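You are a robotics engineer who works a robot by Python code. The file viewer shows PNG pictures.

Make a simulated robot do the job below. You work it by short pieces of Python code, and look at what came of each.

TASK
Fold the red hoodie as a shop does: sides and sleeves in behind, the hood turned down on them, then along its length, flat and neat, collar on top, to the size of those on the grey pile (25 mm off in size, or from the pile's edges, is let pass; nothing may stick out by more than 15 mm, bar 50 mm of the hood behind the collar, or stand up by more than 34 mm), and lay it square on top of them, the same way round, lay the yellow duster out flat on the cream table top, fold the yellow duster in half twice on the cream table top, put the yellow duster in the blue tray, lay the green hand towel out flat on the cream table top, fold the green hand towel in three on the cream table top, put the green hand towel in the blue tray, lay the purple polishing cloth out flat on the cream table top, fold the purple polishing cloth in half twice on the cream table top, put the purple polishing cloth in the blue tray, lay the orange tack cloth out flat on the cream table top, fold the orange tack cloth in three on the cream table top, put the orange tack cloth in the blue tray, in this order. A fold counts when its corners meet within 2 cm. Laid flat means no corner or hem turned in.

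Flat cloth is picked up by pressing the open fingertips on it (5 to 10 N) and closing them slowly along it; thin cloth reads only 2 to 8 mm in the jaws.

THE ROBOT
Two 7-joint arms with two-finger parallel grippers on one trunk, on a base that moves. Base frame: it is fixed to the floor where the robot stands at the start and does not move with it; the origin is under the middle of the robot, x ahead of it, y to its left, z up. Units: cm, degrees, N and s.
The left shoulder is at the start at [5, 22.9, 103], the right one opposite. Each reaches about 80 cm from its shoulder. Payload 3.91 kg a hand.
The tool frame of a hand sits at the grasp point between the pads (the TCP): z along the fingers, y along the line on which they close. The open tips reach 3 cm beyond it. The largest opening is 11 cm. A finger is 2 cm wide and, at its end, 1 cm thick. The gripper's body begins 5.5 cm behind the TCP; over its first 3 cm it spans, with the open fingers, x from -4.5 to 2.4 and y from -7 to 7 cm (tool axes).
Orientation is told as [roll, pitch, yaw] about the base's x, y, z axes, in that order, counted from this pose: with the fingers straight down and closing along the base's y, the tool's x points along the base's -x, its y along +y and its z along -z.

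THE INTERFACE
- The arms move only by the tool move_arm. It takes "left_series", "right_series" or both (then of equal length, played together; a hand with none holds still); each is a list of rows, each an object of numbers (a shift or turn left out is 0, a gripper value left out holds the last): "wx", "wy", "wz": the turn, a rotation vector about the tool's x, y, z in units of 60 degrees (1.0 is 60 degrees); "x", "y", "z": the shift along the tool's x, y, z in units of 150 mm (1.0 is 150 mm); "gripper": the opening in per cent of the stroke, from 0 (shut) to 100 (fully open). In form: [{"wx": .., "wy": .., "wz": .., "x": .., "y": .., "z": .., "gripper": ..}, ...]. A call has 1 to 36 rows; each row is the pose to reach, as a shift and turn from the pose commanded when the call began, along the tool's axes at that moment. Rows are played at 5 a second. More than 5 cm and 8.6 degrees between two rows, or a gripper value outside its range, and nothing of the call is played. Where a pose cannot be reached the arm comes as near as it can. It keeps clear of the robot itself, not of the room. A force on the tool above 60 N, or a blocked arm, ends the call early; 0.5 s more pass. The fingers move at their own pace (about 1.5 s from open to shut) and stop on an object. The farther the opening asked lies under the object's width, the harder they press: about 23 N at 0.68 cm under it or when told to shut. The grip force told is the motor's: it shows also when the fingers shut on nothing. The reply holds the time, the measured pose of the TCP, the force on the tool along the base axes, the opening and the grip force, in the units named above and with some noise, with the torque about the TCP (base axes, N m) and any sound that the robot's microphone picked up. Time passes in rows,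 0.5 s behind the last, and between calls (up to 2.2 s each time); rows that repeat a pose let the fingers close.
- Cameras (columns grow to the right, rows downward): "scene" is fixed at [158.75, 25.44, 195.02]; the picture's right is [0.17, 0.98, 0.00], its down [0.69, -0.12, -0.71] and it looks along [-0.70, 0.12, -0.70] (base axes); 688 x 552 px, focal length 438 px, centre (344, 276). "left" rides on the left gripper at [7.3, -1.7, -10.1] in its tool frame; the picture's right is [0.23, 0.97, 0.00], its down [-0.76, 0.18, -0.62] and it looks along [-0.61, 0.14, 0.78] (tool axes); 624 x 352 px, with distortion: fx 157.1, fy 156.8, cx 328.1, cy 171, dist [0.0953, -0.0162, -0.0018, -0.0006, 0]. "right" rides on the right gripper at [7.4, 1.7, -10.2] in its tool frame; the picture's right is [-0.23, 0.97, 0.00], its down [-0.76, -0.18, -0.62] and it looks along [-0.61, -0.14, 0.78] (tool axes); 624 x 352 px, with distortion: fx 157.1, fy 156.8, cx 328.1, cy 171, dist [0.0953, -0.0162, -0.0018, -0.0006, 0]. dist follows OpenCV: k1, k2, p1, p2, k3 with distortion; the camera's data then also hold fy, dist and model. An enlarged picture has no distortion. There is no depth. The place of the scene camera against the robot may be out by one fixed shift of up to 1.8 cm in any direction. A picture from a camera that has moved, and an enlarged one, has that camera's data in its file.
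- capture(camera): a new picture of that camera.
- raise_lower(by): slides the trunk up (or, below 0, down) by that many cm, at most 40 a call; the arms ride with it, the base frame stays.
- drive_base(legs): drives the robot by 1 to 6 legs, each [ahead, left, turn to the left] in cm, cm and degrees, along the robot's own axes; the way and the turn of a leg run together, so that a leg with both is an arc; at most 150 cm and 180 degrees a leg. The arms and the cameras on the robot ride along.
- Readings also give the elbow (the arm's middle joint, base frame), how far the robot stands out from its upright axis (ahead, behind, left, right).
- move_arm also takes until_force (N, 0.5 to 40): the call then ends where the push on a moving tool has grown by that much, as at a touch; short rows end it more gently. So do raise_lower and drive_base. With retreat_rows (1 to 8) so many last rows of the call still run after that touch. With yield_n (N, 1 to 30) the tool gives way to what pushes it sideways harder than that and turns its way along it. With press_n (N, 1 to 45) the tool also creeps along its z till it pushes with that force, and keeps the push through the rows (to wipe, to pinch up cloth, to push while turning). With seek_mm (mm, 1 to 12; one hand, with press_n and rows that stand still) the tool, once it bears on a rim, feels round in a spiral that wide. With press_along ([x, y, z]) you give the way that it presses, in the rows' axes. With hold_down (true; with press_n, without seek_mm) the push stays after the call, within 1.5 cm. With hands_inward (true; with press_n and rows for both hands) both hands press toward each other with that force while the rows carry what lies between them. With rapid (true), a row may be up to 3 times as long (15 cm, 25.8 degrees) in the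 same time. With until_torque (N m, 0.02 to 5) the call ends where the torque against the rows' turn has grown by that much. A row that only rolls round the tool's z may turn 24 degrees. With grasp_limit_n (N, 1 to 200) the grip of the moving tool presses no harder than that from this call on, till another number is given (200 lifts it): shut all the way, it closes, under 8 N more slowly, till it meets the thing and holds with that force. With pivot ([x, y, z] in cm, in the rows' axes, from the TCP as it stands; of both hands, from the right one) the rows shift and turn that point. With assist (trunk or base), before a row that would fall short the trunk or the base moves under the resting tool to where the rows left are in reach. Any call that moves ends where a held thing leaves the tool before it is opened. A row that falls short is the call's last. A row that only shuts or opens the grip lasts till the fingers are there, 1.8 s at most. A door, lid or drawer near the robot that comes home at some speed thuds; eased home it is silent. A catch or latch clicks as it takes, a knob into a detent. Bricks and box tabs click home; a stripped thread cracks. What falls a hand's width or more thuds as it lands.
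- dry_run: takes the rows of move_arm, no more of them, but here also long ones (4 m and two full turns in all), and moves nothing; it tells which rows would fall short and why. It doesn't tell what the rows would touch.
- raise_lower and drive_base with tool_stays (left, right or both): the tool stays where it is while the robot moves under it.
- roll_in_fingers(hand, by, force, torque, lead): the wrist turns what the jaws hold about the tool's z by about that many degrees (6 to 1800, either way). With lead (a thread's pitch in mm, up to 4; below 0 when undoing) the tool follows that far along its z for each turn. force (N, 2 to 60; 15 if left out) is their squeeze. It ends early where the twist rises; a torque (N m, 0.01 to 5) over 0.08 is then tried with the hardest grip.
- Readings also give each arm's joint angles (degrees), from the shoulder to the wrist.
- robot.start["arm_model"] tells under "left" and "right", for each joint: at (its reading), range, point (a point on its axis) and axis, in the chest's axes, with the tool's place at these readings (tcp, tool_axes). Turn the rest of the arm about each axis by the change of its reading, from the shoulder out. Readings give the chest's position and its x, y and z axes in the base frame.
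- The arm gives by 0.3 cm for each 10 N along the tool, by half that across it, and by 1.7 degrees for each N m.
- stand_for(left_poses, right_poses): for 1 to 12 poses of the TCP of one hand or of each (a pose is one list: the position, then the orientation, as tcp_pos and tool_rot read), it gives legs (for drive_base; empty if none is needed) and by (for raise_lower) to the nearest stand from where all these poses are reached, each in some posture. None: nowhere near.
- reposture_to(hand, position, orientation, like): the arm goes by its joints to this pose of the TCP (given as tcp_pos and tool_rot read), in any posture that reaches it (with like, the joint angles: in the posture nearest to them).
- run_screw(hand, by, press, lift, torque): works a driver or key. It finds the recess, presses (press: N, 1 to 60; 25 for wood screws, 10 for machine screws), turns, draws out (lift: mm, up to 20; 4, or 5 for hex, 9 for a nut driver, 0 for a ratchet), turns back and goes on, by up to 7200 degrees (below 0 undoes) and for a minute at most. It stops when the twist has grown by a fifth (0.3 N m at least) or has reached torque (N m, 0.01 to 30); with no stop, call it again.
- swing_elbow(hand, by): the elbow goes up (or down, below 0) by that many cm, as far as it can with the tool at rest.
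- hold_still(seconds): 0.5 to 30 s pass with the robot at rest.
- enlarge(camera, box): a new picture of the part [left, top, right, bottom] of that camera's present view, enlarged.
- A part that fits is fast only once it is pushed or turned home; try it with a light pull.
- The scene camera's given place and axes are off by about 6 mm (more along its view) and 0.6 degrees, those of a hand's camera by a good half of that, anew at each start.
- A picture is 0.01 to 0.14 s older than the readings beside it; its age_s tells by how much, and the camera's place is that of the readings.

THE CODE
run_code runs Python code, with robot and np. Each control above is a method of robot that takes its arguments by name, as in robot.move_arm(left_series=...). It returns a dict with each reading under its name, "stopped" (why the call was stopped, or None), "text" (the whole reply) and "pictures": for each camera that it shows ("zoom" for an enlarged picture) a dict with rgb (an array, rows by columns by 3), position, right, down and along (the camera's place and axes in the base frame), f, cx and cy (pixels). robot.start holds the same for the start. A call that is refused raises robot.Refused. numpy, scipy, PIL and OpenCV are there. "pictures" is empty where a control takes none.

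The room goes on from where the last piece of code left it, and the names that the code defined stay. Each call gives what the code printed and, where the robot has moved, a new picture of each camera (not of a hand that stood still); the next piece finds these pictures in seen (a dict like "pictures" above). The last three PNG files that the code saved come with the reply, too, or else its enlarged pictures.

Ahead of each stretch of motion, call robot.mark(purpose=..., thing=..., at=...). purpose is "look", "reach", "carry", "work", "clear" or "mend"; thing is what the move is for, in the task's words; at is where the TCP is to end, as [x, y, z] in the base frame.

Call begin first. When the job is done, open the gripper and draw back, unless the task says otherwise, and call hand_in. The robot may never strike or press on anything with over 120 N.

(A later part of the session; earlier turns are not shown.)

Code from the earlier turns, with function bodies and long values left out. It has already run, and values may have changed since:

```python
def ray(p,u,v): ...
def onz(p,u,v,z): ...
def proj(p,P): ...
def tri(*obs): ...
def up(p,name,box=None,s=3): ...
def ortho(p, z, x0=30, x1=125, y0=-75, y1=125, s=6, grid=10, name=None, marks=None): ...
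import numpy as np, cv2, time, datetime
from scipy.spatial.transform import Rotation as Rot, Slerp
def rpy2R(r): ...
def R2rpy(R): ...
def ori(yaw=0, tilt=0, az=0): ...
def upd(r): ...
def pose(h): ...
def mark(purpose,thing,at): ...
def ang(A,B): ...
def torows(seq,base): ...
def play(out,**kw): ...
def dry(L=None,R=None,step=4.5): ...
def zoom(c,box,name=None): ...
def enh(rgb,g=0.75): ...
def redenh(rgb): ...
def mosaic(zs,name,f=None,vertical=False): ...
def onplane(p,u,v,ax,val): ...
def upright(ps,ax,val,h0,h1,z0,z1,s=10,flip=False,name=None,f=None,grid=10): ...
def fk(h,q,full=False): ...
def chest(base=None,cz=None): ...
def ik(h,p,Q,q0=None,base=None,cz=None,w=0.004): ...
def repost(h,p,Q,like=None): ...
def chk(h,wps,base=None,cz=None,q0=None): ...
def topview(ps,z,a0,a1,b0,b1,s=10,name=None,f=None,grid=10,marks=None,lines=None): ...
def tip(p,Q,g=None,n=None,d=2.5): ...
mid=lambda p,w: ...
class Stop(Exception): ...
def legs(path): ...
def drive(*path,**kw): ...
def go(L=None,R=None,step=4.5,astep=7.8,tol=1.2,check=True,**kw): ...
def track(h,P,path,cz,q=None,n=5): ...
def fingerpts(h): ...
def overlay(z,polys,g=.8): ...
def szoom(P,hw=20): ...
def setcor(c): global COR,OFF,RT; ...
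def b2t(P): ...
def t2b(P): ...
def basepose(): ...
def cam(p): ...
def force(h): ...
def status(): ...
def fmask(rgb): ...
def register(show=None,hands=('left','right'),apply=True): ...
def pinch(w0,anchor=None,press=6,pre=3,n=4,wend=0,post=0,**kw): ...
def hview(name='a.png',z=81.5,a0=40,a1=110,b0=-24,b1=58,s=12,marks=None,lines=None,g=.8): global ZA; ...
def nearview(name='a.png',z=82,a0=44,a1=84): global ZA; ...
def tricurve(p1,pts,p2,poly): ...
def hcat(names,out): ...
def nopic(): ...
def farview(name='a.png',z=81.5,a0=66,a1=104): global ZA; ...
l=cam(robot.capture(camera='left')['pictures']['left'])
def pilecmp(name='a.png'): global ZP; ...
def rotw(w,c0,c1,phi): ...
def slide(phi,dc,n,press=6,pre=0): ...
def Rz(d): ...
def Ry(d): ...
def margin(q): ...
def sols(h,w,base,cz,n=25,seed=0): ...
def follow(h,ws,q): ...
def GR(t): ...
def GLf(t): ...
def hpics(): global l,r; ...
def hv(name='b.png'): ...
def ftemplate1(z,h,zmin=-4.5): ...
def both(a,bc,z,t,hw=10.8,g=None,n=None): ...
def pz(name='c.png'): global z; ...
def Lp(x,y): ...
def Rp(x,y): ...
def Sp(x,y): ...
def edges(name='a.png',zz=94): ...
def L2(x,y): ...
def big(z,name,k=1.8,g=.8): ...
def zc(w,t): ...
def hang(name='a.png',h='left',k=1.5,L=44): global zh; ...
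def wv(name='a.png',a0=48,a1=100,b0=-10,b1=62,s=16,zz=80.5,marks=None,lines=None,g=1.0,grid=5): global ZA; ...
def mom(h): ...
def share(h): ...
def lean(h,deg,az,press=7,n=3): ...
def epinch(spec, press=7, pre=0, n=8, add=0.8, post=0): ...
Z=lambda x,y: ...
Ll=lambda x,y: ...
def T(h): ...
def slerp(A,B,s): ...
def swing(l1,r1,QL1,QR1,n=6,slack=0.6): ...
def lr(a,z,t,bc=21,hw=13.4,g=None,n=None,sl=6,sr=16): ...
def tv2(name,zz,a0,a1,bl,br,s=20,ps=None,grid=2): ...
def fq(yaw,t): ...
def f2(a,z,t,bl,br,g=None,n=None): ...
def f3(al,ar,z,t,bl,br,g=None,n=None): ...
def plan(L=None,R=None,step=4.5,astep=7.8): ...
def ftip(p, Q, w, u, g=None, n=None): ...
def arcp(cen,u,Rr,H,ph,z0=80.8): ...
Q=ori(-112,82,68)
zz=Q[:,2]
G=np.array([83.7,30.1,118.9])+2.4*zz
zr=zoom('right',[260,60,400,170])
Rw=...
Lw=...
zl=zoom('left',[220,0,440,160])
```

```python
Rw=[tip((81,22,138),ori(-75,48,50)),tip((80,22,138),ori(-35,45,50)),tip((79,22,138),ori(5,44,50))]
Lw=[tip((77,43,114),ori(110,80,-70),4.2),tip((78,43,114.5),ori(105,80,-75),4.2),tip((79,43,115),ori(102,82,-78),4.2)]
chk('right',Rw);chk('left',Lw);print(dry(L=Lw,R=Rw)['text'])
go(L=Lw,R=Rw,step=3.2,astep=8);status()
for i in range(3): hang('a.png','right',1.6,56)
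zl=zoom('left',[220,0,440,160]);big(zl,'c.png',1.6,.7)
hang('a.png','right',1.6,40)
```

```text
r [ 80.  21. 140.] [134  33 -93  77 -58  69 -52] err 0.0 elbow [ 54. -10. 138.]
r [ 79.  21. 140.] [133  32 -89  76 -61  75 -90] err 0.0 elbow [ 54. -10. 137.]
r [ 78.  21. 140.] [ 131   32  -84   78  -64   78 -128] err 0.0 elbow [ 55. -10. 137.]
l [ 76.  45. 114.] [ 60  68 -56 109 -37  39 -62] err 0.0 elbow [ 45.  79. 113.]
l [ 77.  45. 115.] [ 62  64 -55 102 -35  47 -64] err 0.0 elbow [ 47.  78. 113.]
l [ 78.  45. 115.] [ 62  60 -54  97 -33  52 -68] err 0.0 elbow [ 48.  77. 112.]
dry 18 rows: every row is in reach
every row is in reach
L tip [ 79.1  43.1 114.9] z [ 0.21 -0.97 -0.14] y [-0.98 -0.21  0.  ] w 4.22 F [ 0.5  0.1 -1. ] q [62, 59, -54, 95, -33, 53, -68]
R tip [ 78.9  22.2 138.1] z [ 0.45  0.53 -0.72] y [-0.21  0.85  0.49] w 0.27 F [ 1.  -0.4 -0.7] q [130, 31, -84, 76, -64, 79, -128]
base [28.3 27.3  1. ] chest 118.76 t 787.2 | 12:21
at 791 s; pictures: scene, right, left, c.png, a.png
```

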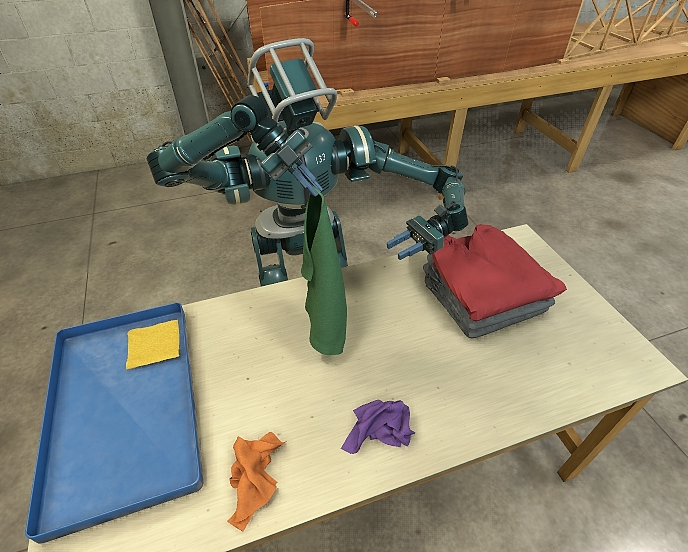

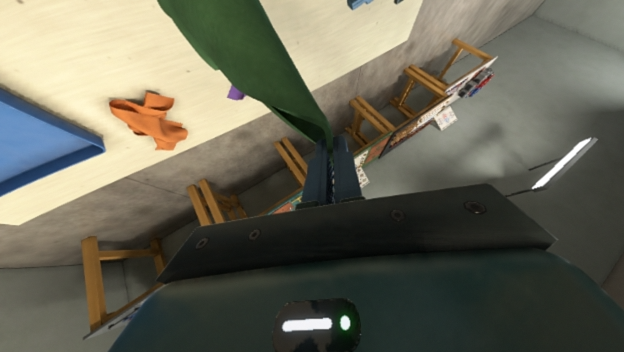

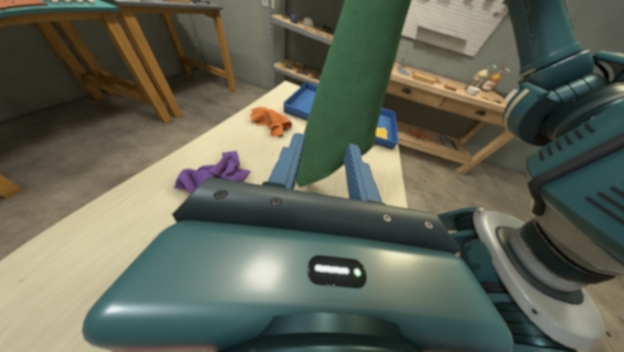

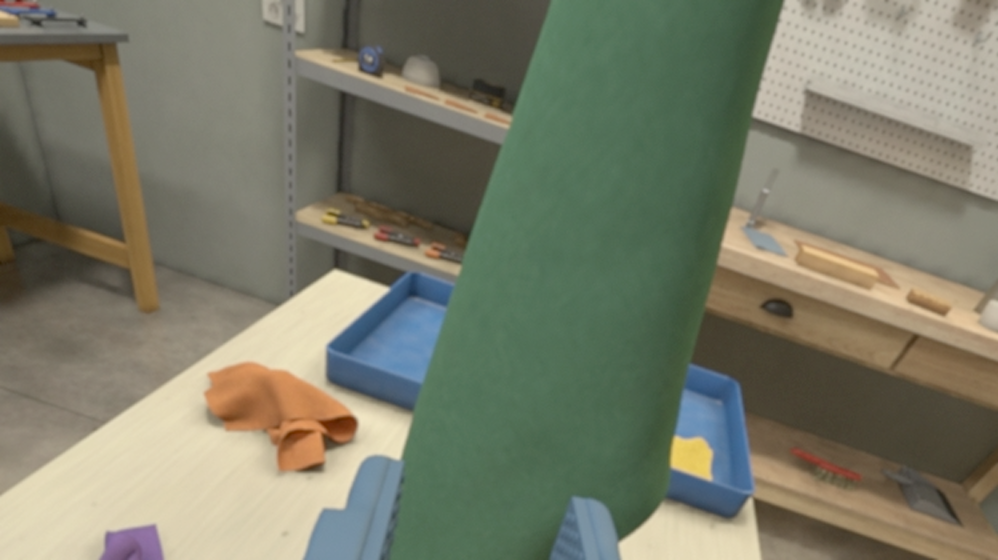

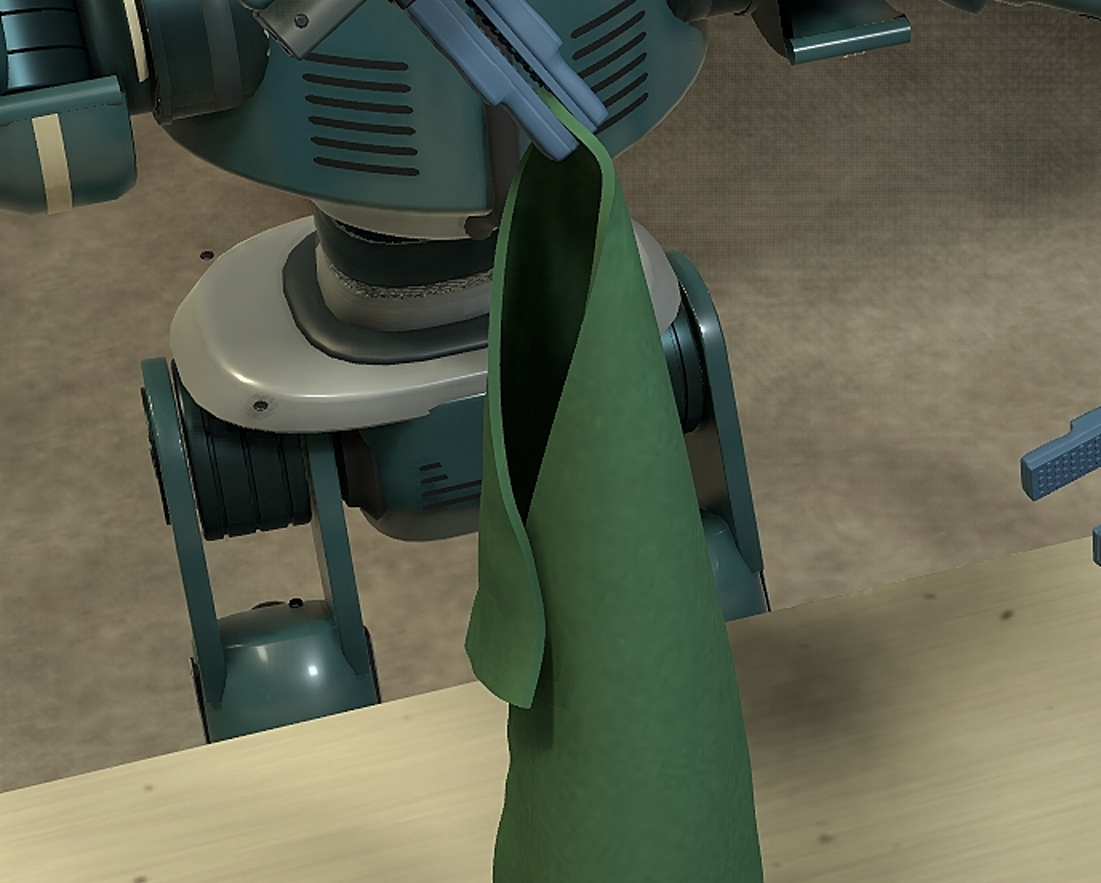

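```python
zr=zoom('right',[140,0,350,150]);big(zr,'c.png',1.6,.55)
zh=szoom([80,19,116],20);big(zh,'a.png',1.4,.7)
```

```text
at 791 s; pictures: c.png, a.png
```

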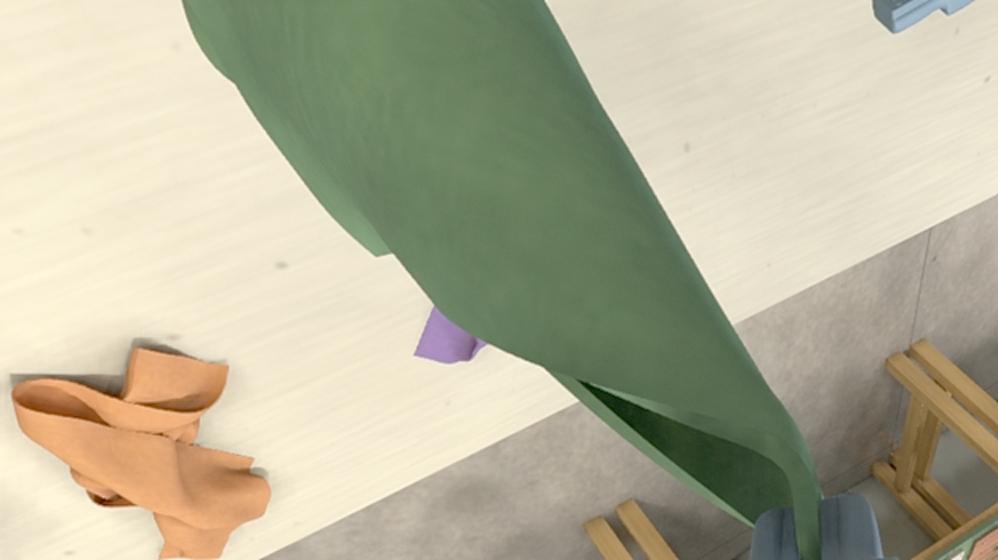

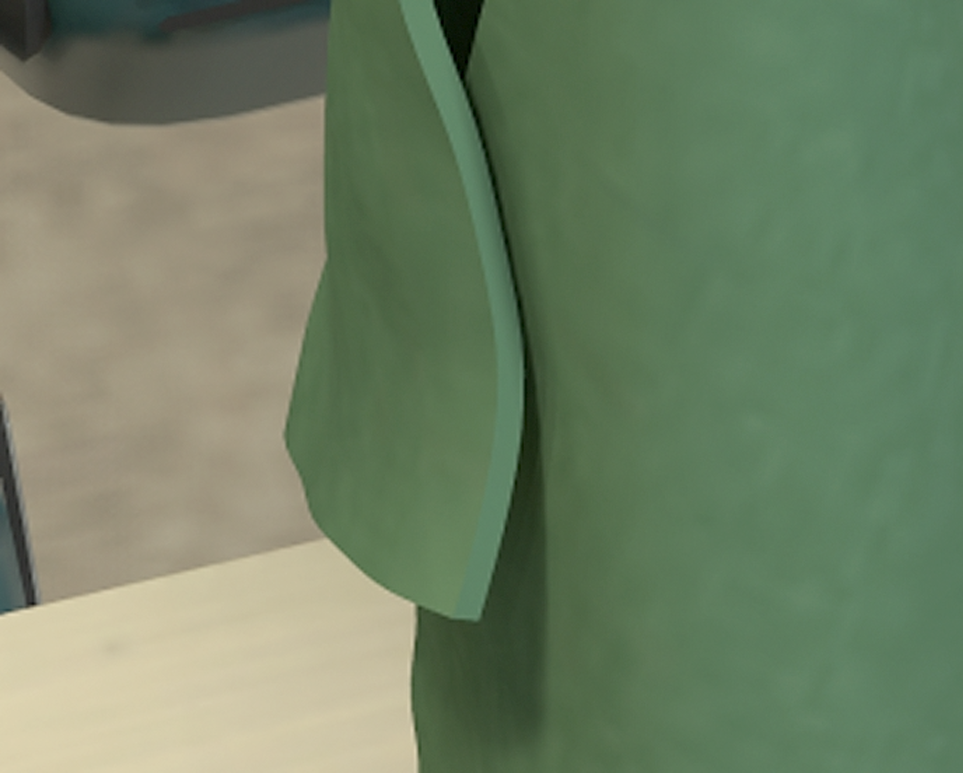

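```python
c=tri((zh,466/1.4,618/1.4),(zr,377/1.6,255/1.6));print(c,np.linalg.norm(c[0]-T('right')),T('right'))
print(tri((zh,287/1.4,440/1.4),(zr,225/1.6,72/1.6)))
for th,p in((100,(62,20,137)),(115,(62,22,137)),(130,(60,24,136))):
    Qr=ori(5+th-50,44,th);chk('right',[tip(p,Qr)]);print(dry(R=[tip(p,Qr)])['text'][:200])
for az in(-130,-150):
    Ql=ori(az+180,85,az);chk('left',[tip((67,21,114),Ql)])
```

```text
(array([ 82.98066898,  17.88594692, 115.10266998]), [0.14, 0.14]) 23.768250055838468 [ 78.9125035   22.17348976 138.12432754]
(array([ 77.34911169,  16.86019103, 113.57883671]), [0.18, 0.18])
r [ 62.  18. 139.] [ 120   41  -65   91  -37   92 -158] err 0.0 elbow [ 55. -14. 132.]
dry 7 rows: every row is in reach
every row is in reach
r [ 63.  20. 139.] [ 116   33  -61   83  -35   99 -169] err 0.0 elbow [ 58. -10. 132.]
dry 9 rows: every row is in reach
every row is in reach
r [ 61.  23. 138.] [ 105   21  -45   81  -41  109 -169] err 0.0 elbow [ 62.  -5. 128.]
dry 11 rows: every row is in reach
every row is in reach
l [ 69.  23. 114.] [ 70  19 -64  80 -31  80 -74] err 0.0 elbow [ 61.  59. 109.]
l [ 69.  22. 114.] [ 74   4 -64  56 -29 106 -80] err 0.0 elbow [ 63.  51. 111.]
at 791 s; pictures: scene
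```

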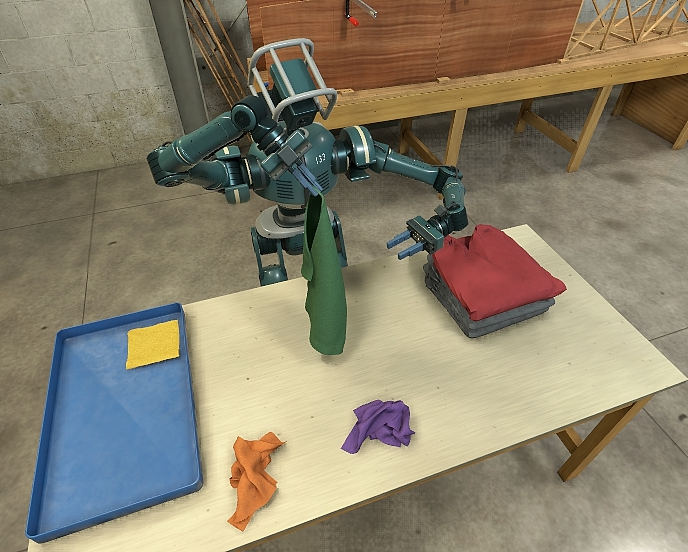

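```python
mark('reach','green hand towel',[72,23,114])
Rw=[tip((73,21,138),ori(32,44,77)),tip((66,20,137.5),ori(58,44,105))]
Lw=[tip((79,40,115),ori(84,82,-96),3.8),tip((77.5,34,115),ori(66,82,-114),3.8)]
chk('right',Rw);chk('left',Lw);print(dry(L=Lw,R=Rw)['text'])
go(L=Lw,R=Rw,step=2,astep=5);status()
for i in range(3): hang('a.png','right',1.6,56)
zl=zoom('left',[230,10,430,160]);big(zl,'c.png',1.6,.65)
hang('a.png','right',1.6,36)
```

```text
r [ 73.  19. 140.] [ 124   36  -74   78  -51   87 -151] err 0.0 elbow [ 56. -12. 134.]
r [ 66.  18. 139.] [ 119   36  -66   79  -38   98 -166] err 0.0 elbow [ 57. -12. 132.]
l [ 79.  42. 115.] [ 68  47 -56  80 -32  73 -73] err 0.0 elbow [ 54.  72. 111.]
l [ 79.  36. 115.] [ 73  31 -59  67 -31  88 -76] err 0.0 elbow [ 59.  65. 112.]
dry 8 rows: every row is in reach
every row is in reach
L tip [ 77.2  34.  114.9] z [-0.41 -0.9  -0.14] y [-0.91  0.41 -0.  ] w 3.83 F [-0.4 -1.   0.2] q [73, 31, -60, 66, -31, 89, -77]
R tip [ 66.1  20.  137.4] z [-0.18  0.68 -0.71] y [-0.79  0.33  0.51] w 0.27 F [-0.1  0.8 -0.9] q [120, 36, -68, 78, -37, 98, -168]
base [28.3 27.3  1. ] chest 118.89 t 793.4 | 12:23
at 798 s; pictures: scene, right, left, c.png, a.png
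```

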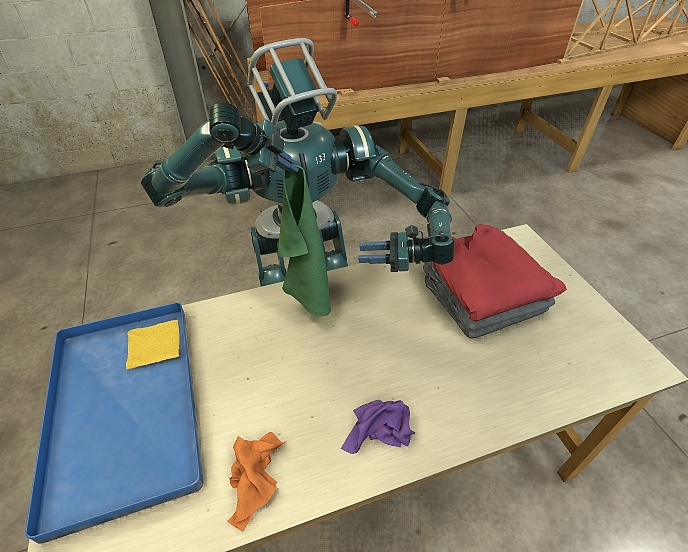

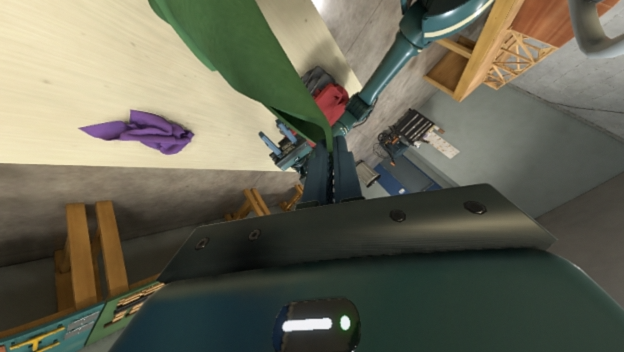

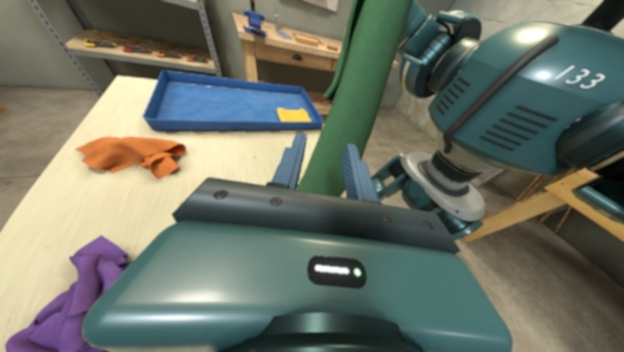

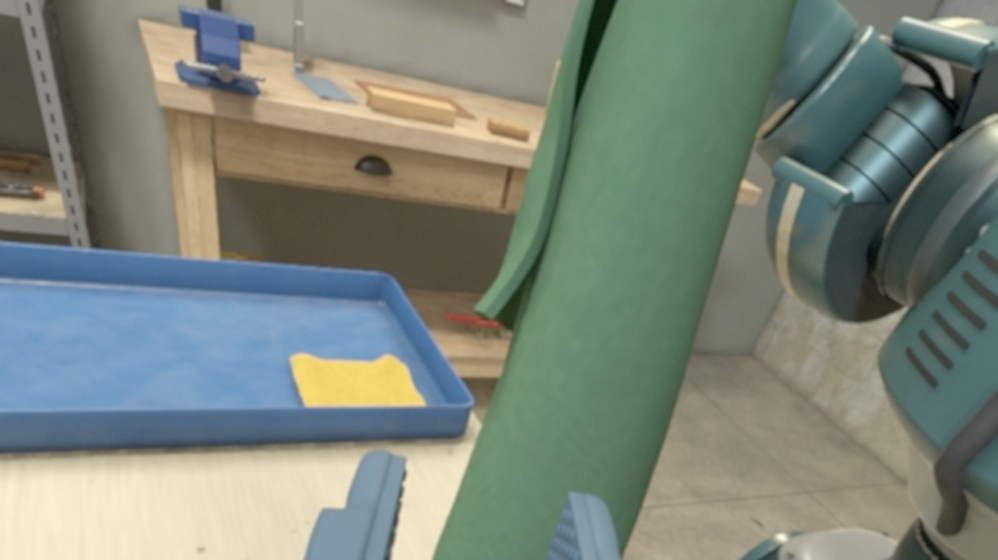

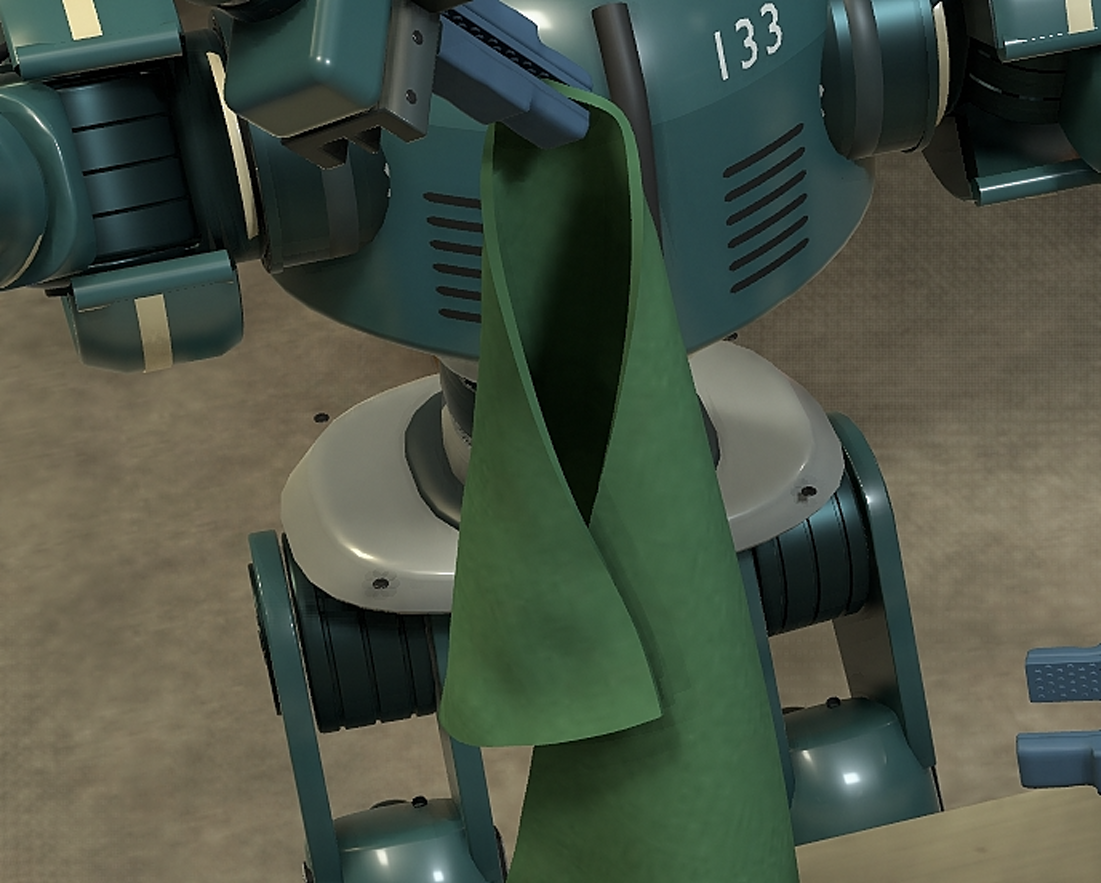

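```python
c=tri((zh,661/1.6,716/1.6),(zl,479/1.6,311/1.6));print(c)
def epi(pa,ua,va,pb,pts):
    # point of the polyline pts in picture pb that fits the ray (pa,ua,va) best
    pts=np.array(pts,float);best=None
    for i in range(len(pts)-1):
        for s in np.linspace(0,1,21):
            q=pts[i]*(1-s)+pts[i+1]*s;X,e=tri((pa,ua,va),(pb,*q))
            if best is None or e[0]<best[1]: best=(X,e[0])
    return best
side=np.array([(661,716),(655,675),(625,600),(590,528),(550,440)])/1.6
for uv in((515,270),(540,235),(560,170)): print('side',epi(zl,uv[0]/1.6,uv[1]/1.6,zh,side))
bot=np.array([(661,716),(600,735),(535,745),(470,745)])/1.6
for uv in((497,318),(513,330)): print('bottom',epi(zl,uv[0]/1.6,uv[1]/1.6,zh,bot))
o,d=ray(zl,520/1.6,310/1.6);print('cone edge ray',[(o+d*t).round(1) for t in(24,26,28)])
```

```text
(array([ 71.62405007,  20.50555744, 113.82059983]), [0.48, 0.48])
side (array([ 70.81972968,  20.54403329, 115.14135318]), 0.0)
side (array([ 70.04133148,  20.39453045, 116.41963424]), 0.0)
side (array([ 69.63709486,  19.92211678, 118.47183757]), 0.01)
bottom (array([ 69.87934645,  18.46831086, 112.41554051]), 0.15)
bottom (array([ 69.04349995,  18.49499113, 111.82491628]), 0.02)
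cone edge ray [array([ 72.3,  24.2, 115.2]), array([ 71.3,  22.6, 114.5]), array([ 70.4,  21. , 113.8])]
at 798 s; pictures: none, as the robot has not moved
```

```python
def roll(Q,deg): return Q@Rot.from_rotvec([0,0,np.radians(deg)]).as_matrix()
Q=ori(58,86,-122);n0=np.array([.85,-.53,0])
Q=max([roll(Q,14),roll(Q,-14)],key=lambda q:(q[:,1]*np.sign(q[:,1]@n0))[2]);print(Q.round(2))
zz=Q[:,2];C=np.array([71.4,20.5,114.3])+0.35*n0
Lw=[tip(C-7*zz,Q,3.2),tip(C-2.2*zz,Q,3.2)]
print(dry(L=Lw+[tip(C+2.4*zz,Q)])['text'])
go(L=Lw,step=3.2);status()
zl=zoom('left',[275,70,385,170]);big(zl,'c.png',1.6,.6)
zh=szoom([71,20,115],14);big(zh,'a.png',1.2,.7)
```

```text
[[-0.24 -0.81 -0.53]
 [ 0.07  0.53 -0.85]
 [ 0.97 -0.24 -0.07]]
dry 7 rows: every row is in reach
every row is in reach
L tip [ 72.9  22.  114.4] z [-0.53 -0.85 -0.07] y [-0.81  0.53 -0.24] w 3.24 F [ 0.9 -0.  -0.2] q [69, 17, -58, 69, -35, 82, -89]
R tip [ 66.1  20.  137.4] z [-0.18  0.67 -0.72] y [-0.8   0.33  0.51] w 0.27 F [-0.1  0.1  0. ] q [120, 36, -68, 78, -37, 97, -168]
base [28.3 27.3  1. ] chest 118.89 t 799.8 | 12:24
at 801 s; pictures: scene, left, c.png, a.png
```

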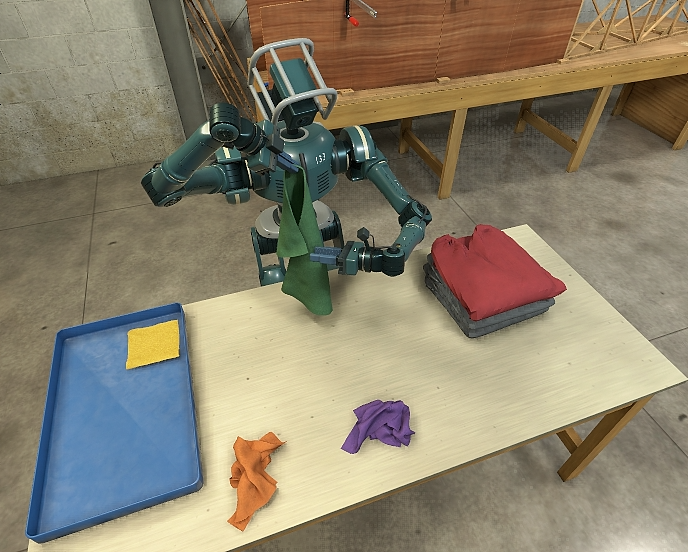

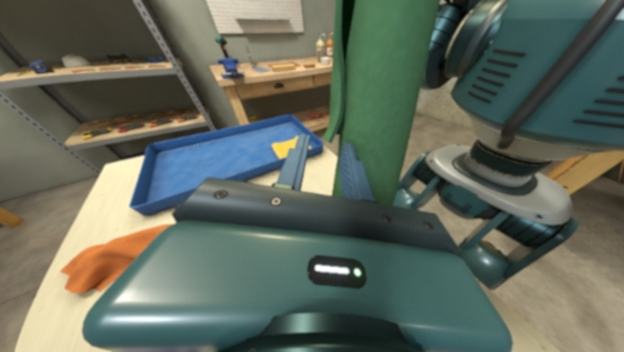

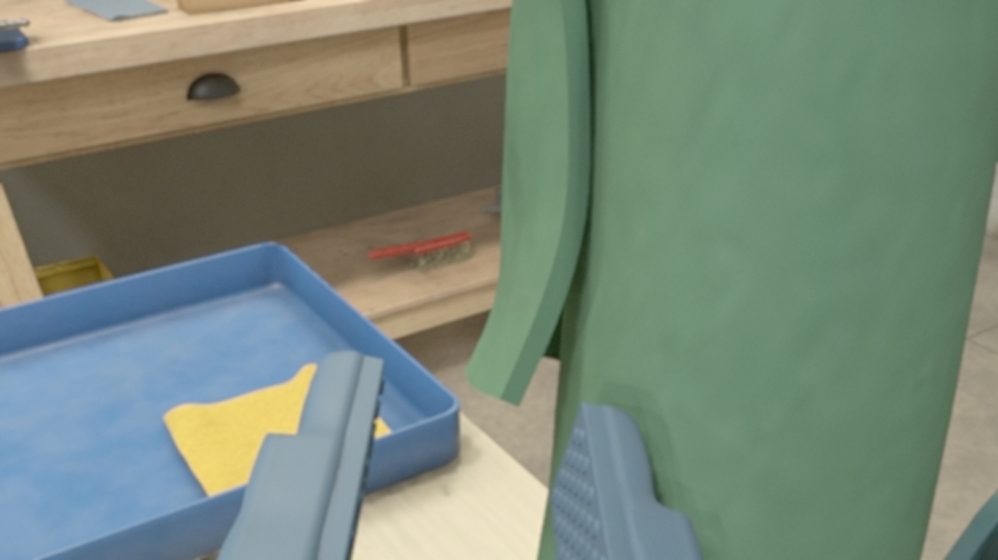

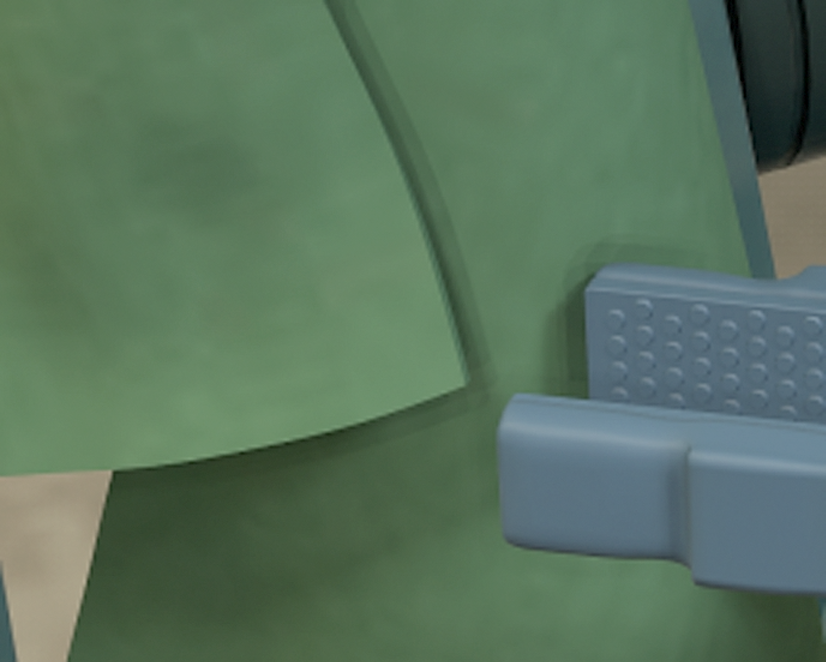

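```python
G=T('left')+4.0*zz+0.3*n0+[0,0,0.3]
go(L=[tip(G,Q,3.0,2)],step=3.2)
zl=zoom('left',[275,70,385,170]);big(zl,'c.png',1.3,.6)
go(L=[(None,None,0,3)]);status()
zl=zoom('left',[275,70,385,170]);big(zl,'b.png',1.3,.6)
zh=szoom([71,20,115],14);big(zh,'a.png',1.2,.7)
```

```text
L tip [ 71.1  18.5 114.4] z [-0.52 -0.85 -0.07] y [-0.82  0.52 -0.24] w 0.32 F [-1.   0.1 -0.5] q [69, 15, -61, 72, -35, 76, -88]
R tip [ 66.1  20.  137.4] z [-0.18  0.67 -0.72] y [-0.8   0.33  0.51] w 0.27 F [ 0.5 -0.3 -0.8] q [120, 36, -68, 79, -37, 97, -168]
base [28.3 27.3  1. ] chest 118.9 t 803.9 | 12:24
at 805 s; pictures: scene, left, c.png, b.png, a.png
```

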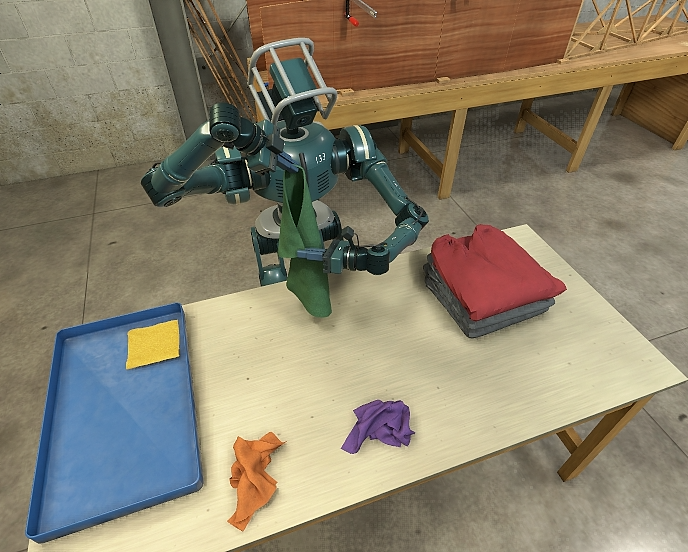

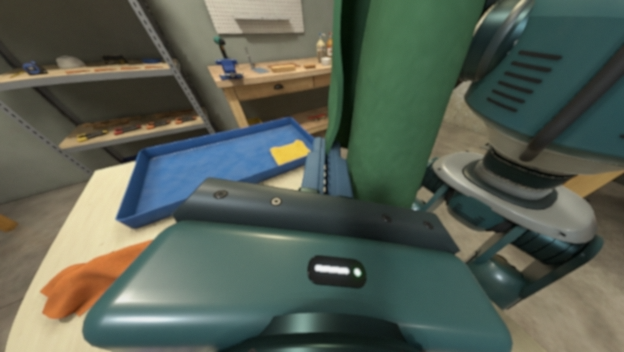

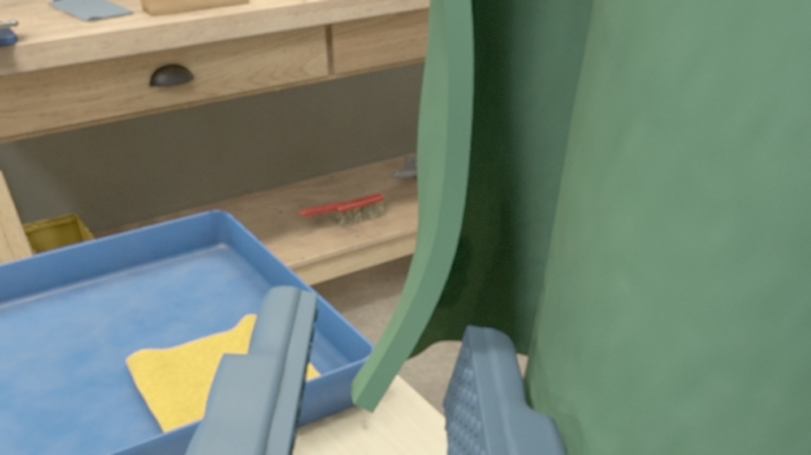

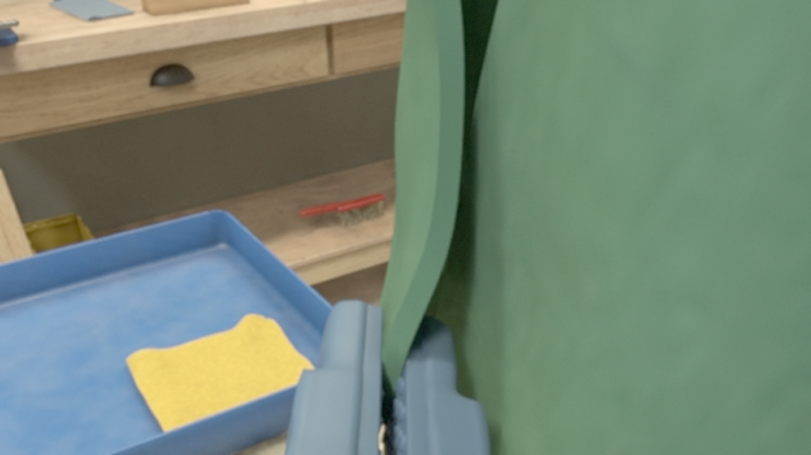

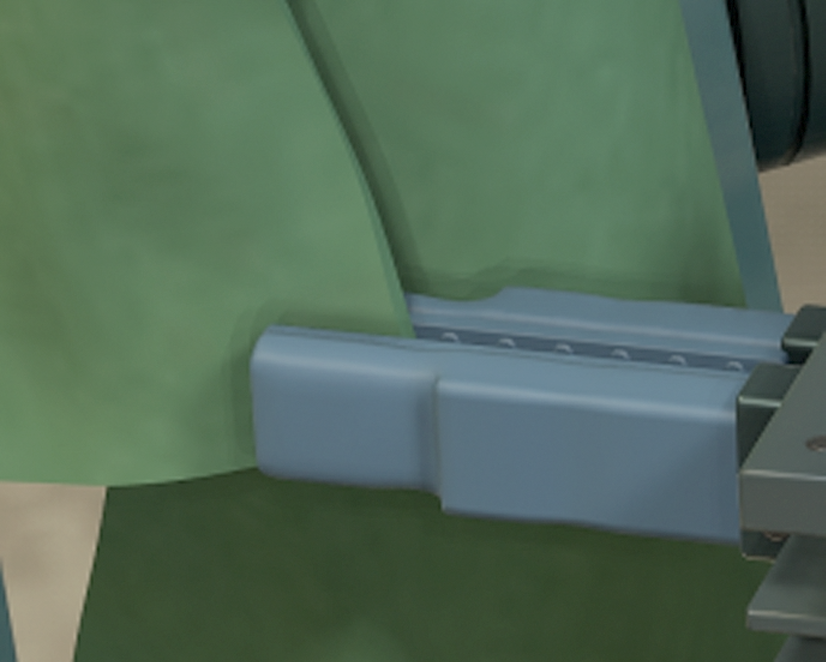

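```python
print(np.linalg.norm(T('left')-T('right')))
QL1=ori(5,48,-65);QR1=ori(52,35,75)
Lw,Rw=swing((81.5,6,129.5),(58,6,129.5),QL1,QR1,n=6,slack=0.5)
def lw(b,z,t,th,y,g=None,n=None): return tip((81.5,b,z),ori(y,t,th),g,n)
def rw(b,z,t,th,y,g=None,n=None): return tip((58,b,z),ori(y,t,th),g,n)
L2=[lw(2,128,50,-62,5),lw(6,125,48,-65,4),lw(17,114,42,-72,2),lw(30,101,36,-80,0),lw(43,88,32,-90,0),lw(48,83,32,-90,0),lw(49.5,82,32,-90,0)]
R2=[rw(2,128,35,70,45),rw(6,125,32,72,50),rw(17,114,20,75,65),rw(30,101,10,75,82),rw(43,88,3,75,95),rw(48,83,0,75,98),rw(49.5,81.8,0,75,100)]
chk('left',Lw+L2);chk('right',Rw+R2)
print(dry(L=Lw+L2,R=Rw+R2,step=8)['text'])
```

```text
23.630264442224927
l [ 75.  18. 116.] [ 77  11 -63  68 -43  76 -92] err 0.0 elbow [ 63.  55. 113.]
l [ 77.  16. 119.] [ 85   7 -65  62 -50  76 -98] err 0.0 elbow [ 64.  53. 117.]
l [ 79.  14. 122.] [  94    2  -67   56  -56   75 -103] err 0.0 elbow [ 64.  50. 122.]
l [ 80.  12. 125.] [ 101   -2  -69   51  -63   73 -108] err 0.0 elbow [ 63.  48. 126.]
l [ 81.  10. 128.] [ 108   -6  -72   50  -69   70 -111] err 0.0 elbow [ 62.  46. 129.]
l [ 81.   8. 131.] [ 114   -9  -75   50  -77   65 -112] err 0.0 elbow [ 61.  44. 132.]
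l [ 81.   4. 130.] [ 114  -14  -77   47  -80   60 -110] err 0.0 elbow [ 60.  41. 131.]
l [ 81.   8. 127.] [ 110   -6  -78   59  -79   60 -109] err 0.0 elbow [ 62.  46. 130.]
l [ 81.  19. 116.] [  99   14  -82   80  -78   60 -113] err 0.0 elbow [ 63.  57. 124.]
l [ 81.  31. 103.] [  86   32  -86   87  -76   60 -130] err 0.0 elbow [ 60.  66. 117.]
l [82. 44. 90.] [  74   42  -87   77  -71   63 -154] err 0.0 elbow [ 56.  70. 112.]
l [82. 49. 85.] [  68   43  -86   70  -69   62 -166] err 0.0 elbow [ 55.  71. 110.]
l [82. 51. 84.] [  67   44  -86   68  -68   63 -169] err 0.0 elbow [ 55.  71. 110.]
r [ 65.  16. 139.] [ 121   41  -67   85  -37   97 -165] err 0.0 elbow [ 55. -14. 132.]
r [ 62.  14. 138.] [ 122   47  -66   92  -38   97 -163] err 0.0 elbow [ 53. -17. 132.]
r [ 60.  12. 137.] [ 123   53  -65   99  -38   97 -162] err 0.0 elbow [ 51. -19. 130.]
r [ 59.   9. 135.] [ 122   60  -64  106  -39   97 -162] err 0.0 elbow [ 48. -21. 129.]
r [ 58.   7. 133.] [ 122   66  -64  111  -40   97 -163] err 0.0 elbow [ 46. -23. 127.]
r [ 58.   5. 132.] [ 121   71  -64  114  -42   98 -166] err 0.0 elbow [ 44. -24. 126.]
r [ 58.   1. 130.] [ 120   79  -64  115  -43  101 -166] err 0.0 elbow [ 41. -25. 124.]
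r [ 58.   5. 127.] [ 118   75  -66  122  -45   95 -165] err 0.0 elbow [ 43. -25. 124.]
r [ 58.  16. 116.] [ 111   54  -75  134  -62   83 -158] err 0.0 elbow [ 53. -19. 127.]
r [ 58.  30. 103.] [ 101   18  -92  124  -86   77 -155] err 0.0 elbow [ 64.  -3. 124.]
r [58. 43. 90.] [  88  -12 -105   92  -95   73 -169] err 0.0 elbow [ 64.  13. 117.]
r [58. 48. 86.] [  80  -20 -108   82 -101   73 -169] err 3.1 elbow [ 62.  17. 113.]
r [58. 50. 84.] [  77  -20 -108   82 -104   72 -169] err 4.5 elbow [ 61.  17. 112.]
dry 25 rows: right hand would fall short: row 24, 25 (row 24: joint 2, 7 at its end (1 is at the shoulder); short by 2.5 cm and 3.0 degrees; no clear posture reaches the last pose from here; it does with the base 7.1 cm ahead and 7.1 to the left; it does with the tool turned by [7.0, 13.0, 0.0] degrees about the base axes; with assist the robot looks for a place from which the rows are in reach)
right hand would fall short: row 24, 25 (row 24: joint 2, 7 at its end (1 is at the shoulder); short by 2.5 cm and 3.0 degrees; no clear posture reaches the last pose from here; it does with the base 7.1 cm ahead and 7.1 to the left; it does with the tool turned by [7.0, 13.0, 0.0] degrees about the base axes; with assist the robot looks for a place from which the rows are in reach)
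at 808 s; pictures: scene
```

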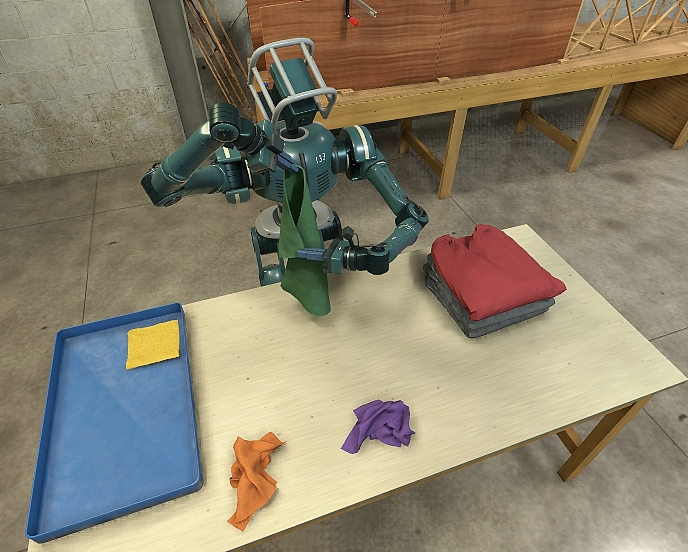

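```python
mark('work','green hand towel',[87,41,84])
azd=78;ud=np.array([np.cos(np.radians(azd)),np.sin(np.radians(azd)),0]);ve=np.array([ud[1],-ud[0],0])
O=np.array([65.6,-1.5,0])
def lay(s,z,hw=11.6): c=O+s*ud+[0,0,z];return c+hw*ve,c-hw*ve
l1,r1=lay(5,130)
Lw,Rw=swing(l1,r1,ori(-4,48,-70),ori(50,35,72),n=6,slack=0.6)
chk('left',Lw[-1:]);chk('right',Rw[-1:]);print(dry(L=Lw,R=Rw)['text'])
go(L=Lw,R=Rw,step=2.2,astep=5);status()
for i in range(2): zh=szoom([67,4,108],60)
big(zh,'a.png',1.5,.8)
hpics();big(l,'b.png',1.5,.8)
```

```text
l [ 77.   3. 132.] [ 117  -16  -76   44  -71   64 -119] err 0.0 elbow [ 59.  40. 133.]
r [ 55.   4. 132.] [ 124   73  -62  117  -39   99 -161] err 0.0 elbow [ 43. -24. 126.]
dry 18 rows: every row is in reach
every row is in reach
L tip [ 77.7   0.9 130.1] z [ 0.25 -0.69 -0.67] y [ 0.18  0.72 -0.67] w 0.32 F [-5.6  1.5 -0.6] q [116, -18, -72, 41, -75, 67, -120]
R tip [ 55.4   5.7 130.1] z [ 0.18  0.54 -0.82] y [-0.79  0.58  0.21] w 0.36 F [ 4.6 -0.7 -0.8] q [122, 73, -60, 116, -40, 100, -161]
base [28.3 27.3  1. ] chest 118.85 t 815.3 | 12:28
at 818 s; pictures: scene, right, left, a.png, b.png
```

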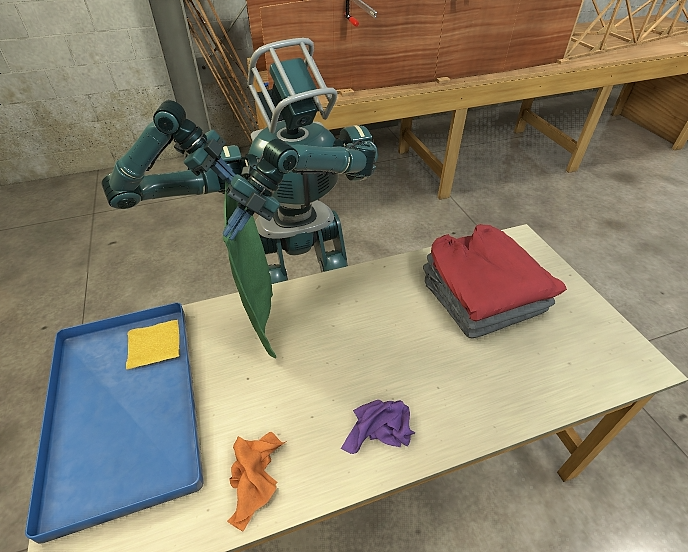

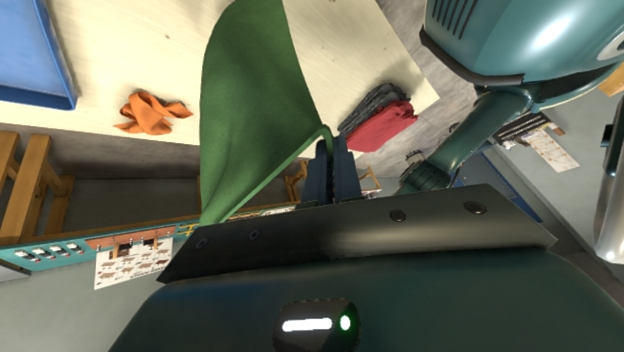

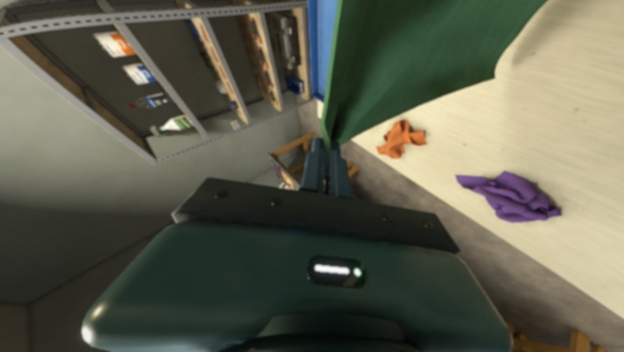

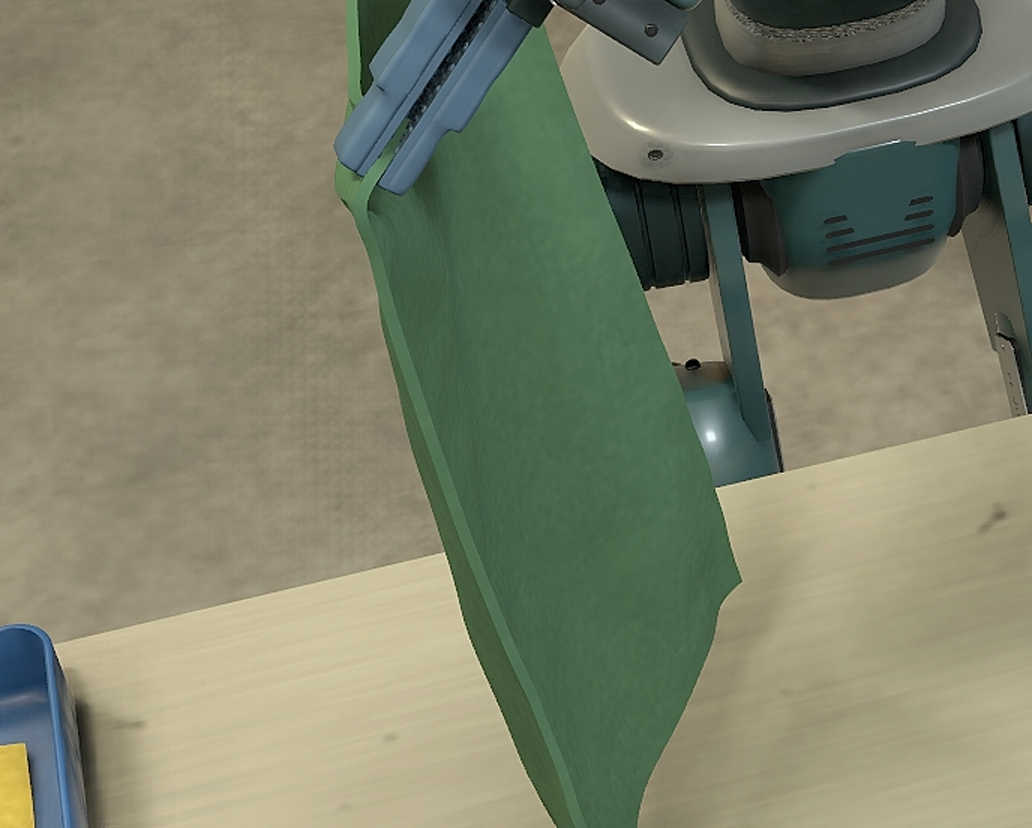

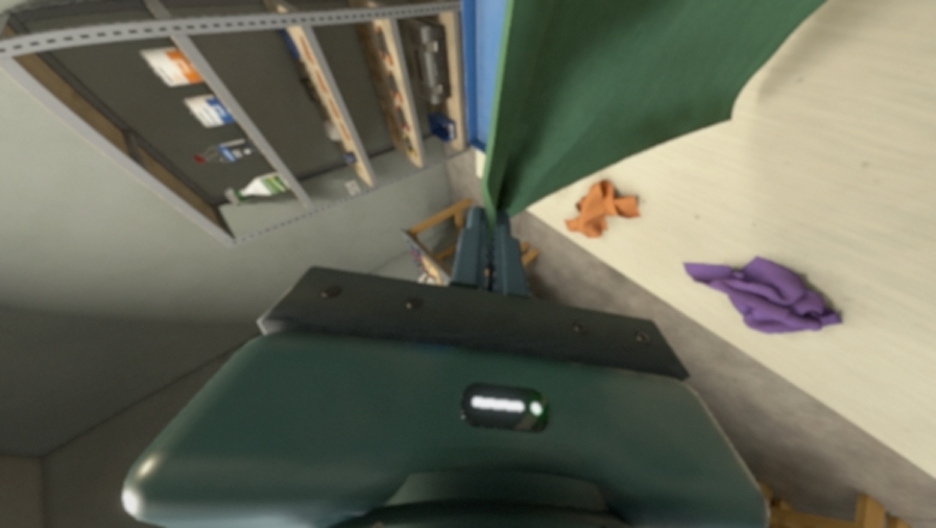

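```python
zb=szoom([68,4,84],36);big(zb,'a.png',1.3,.8)
zl=zoom('left',[430,0,600,110]);big(zl,'b.png',1.2,.7)
zr=zoom('right',[170,0,360,140]);big(zr,'c.png',1.2,.7)
```

```text
at 819 s; pictures: a.png, b.png, c.png
```

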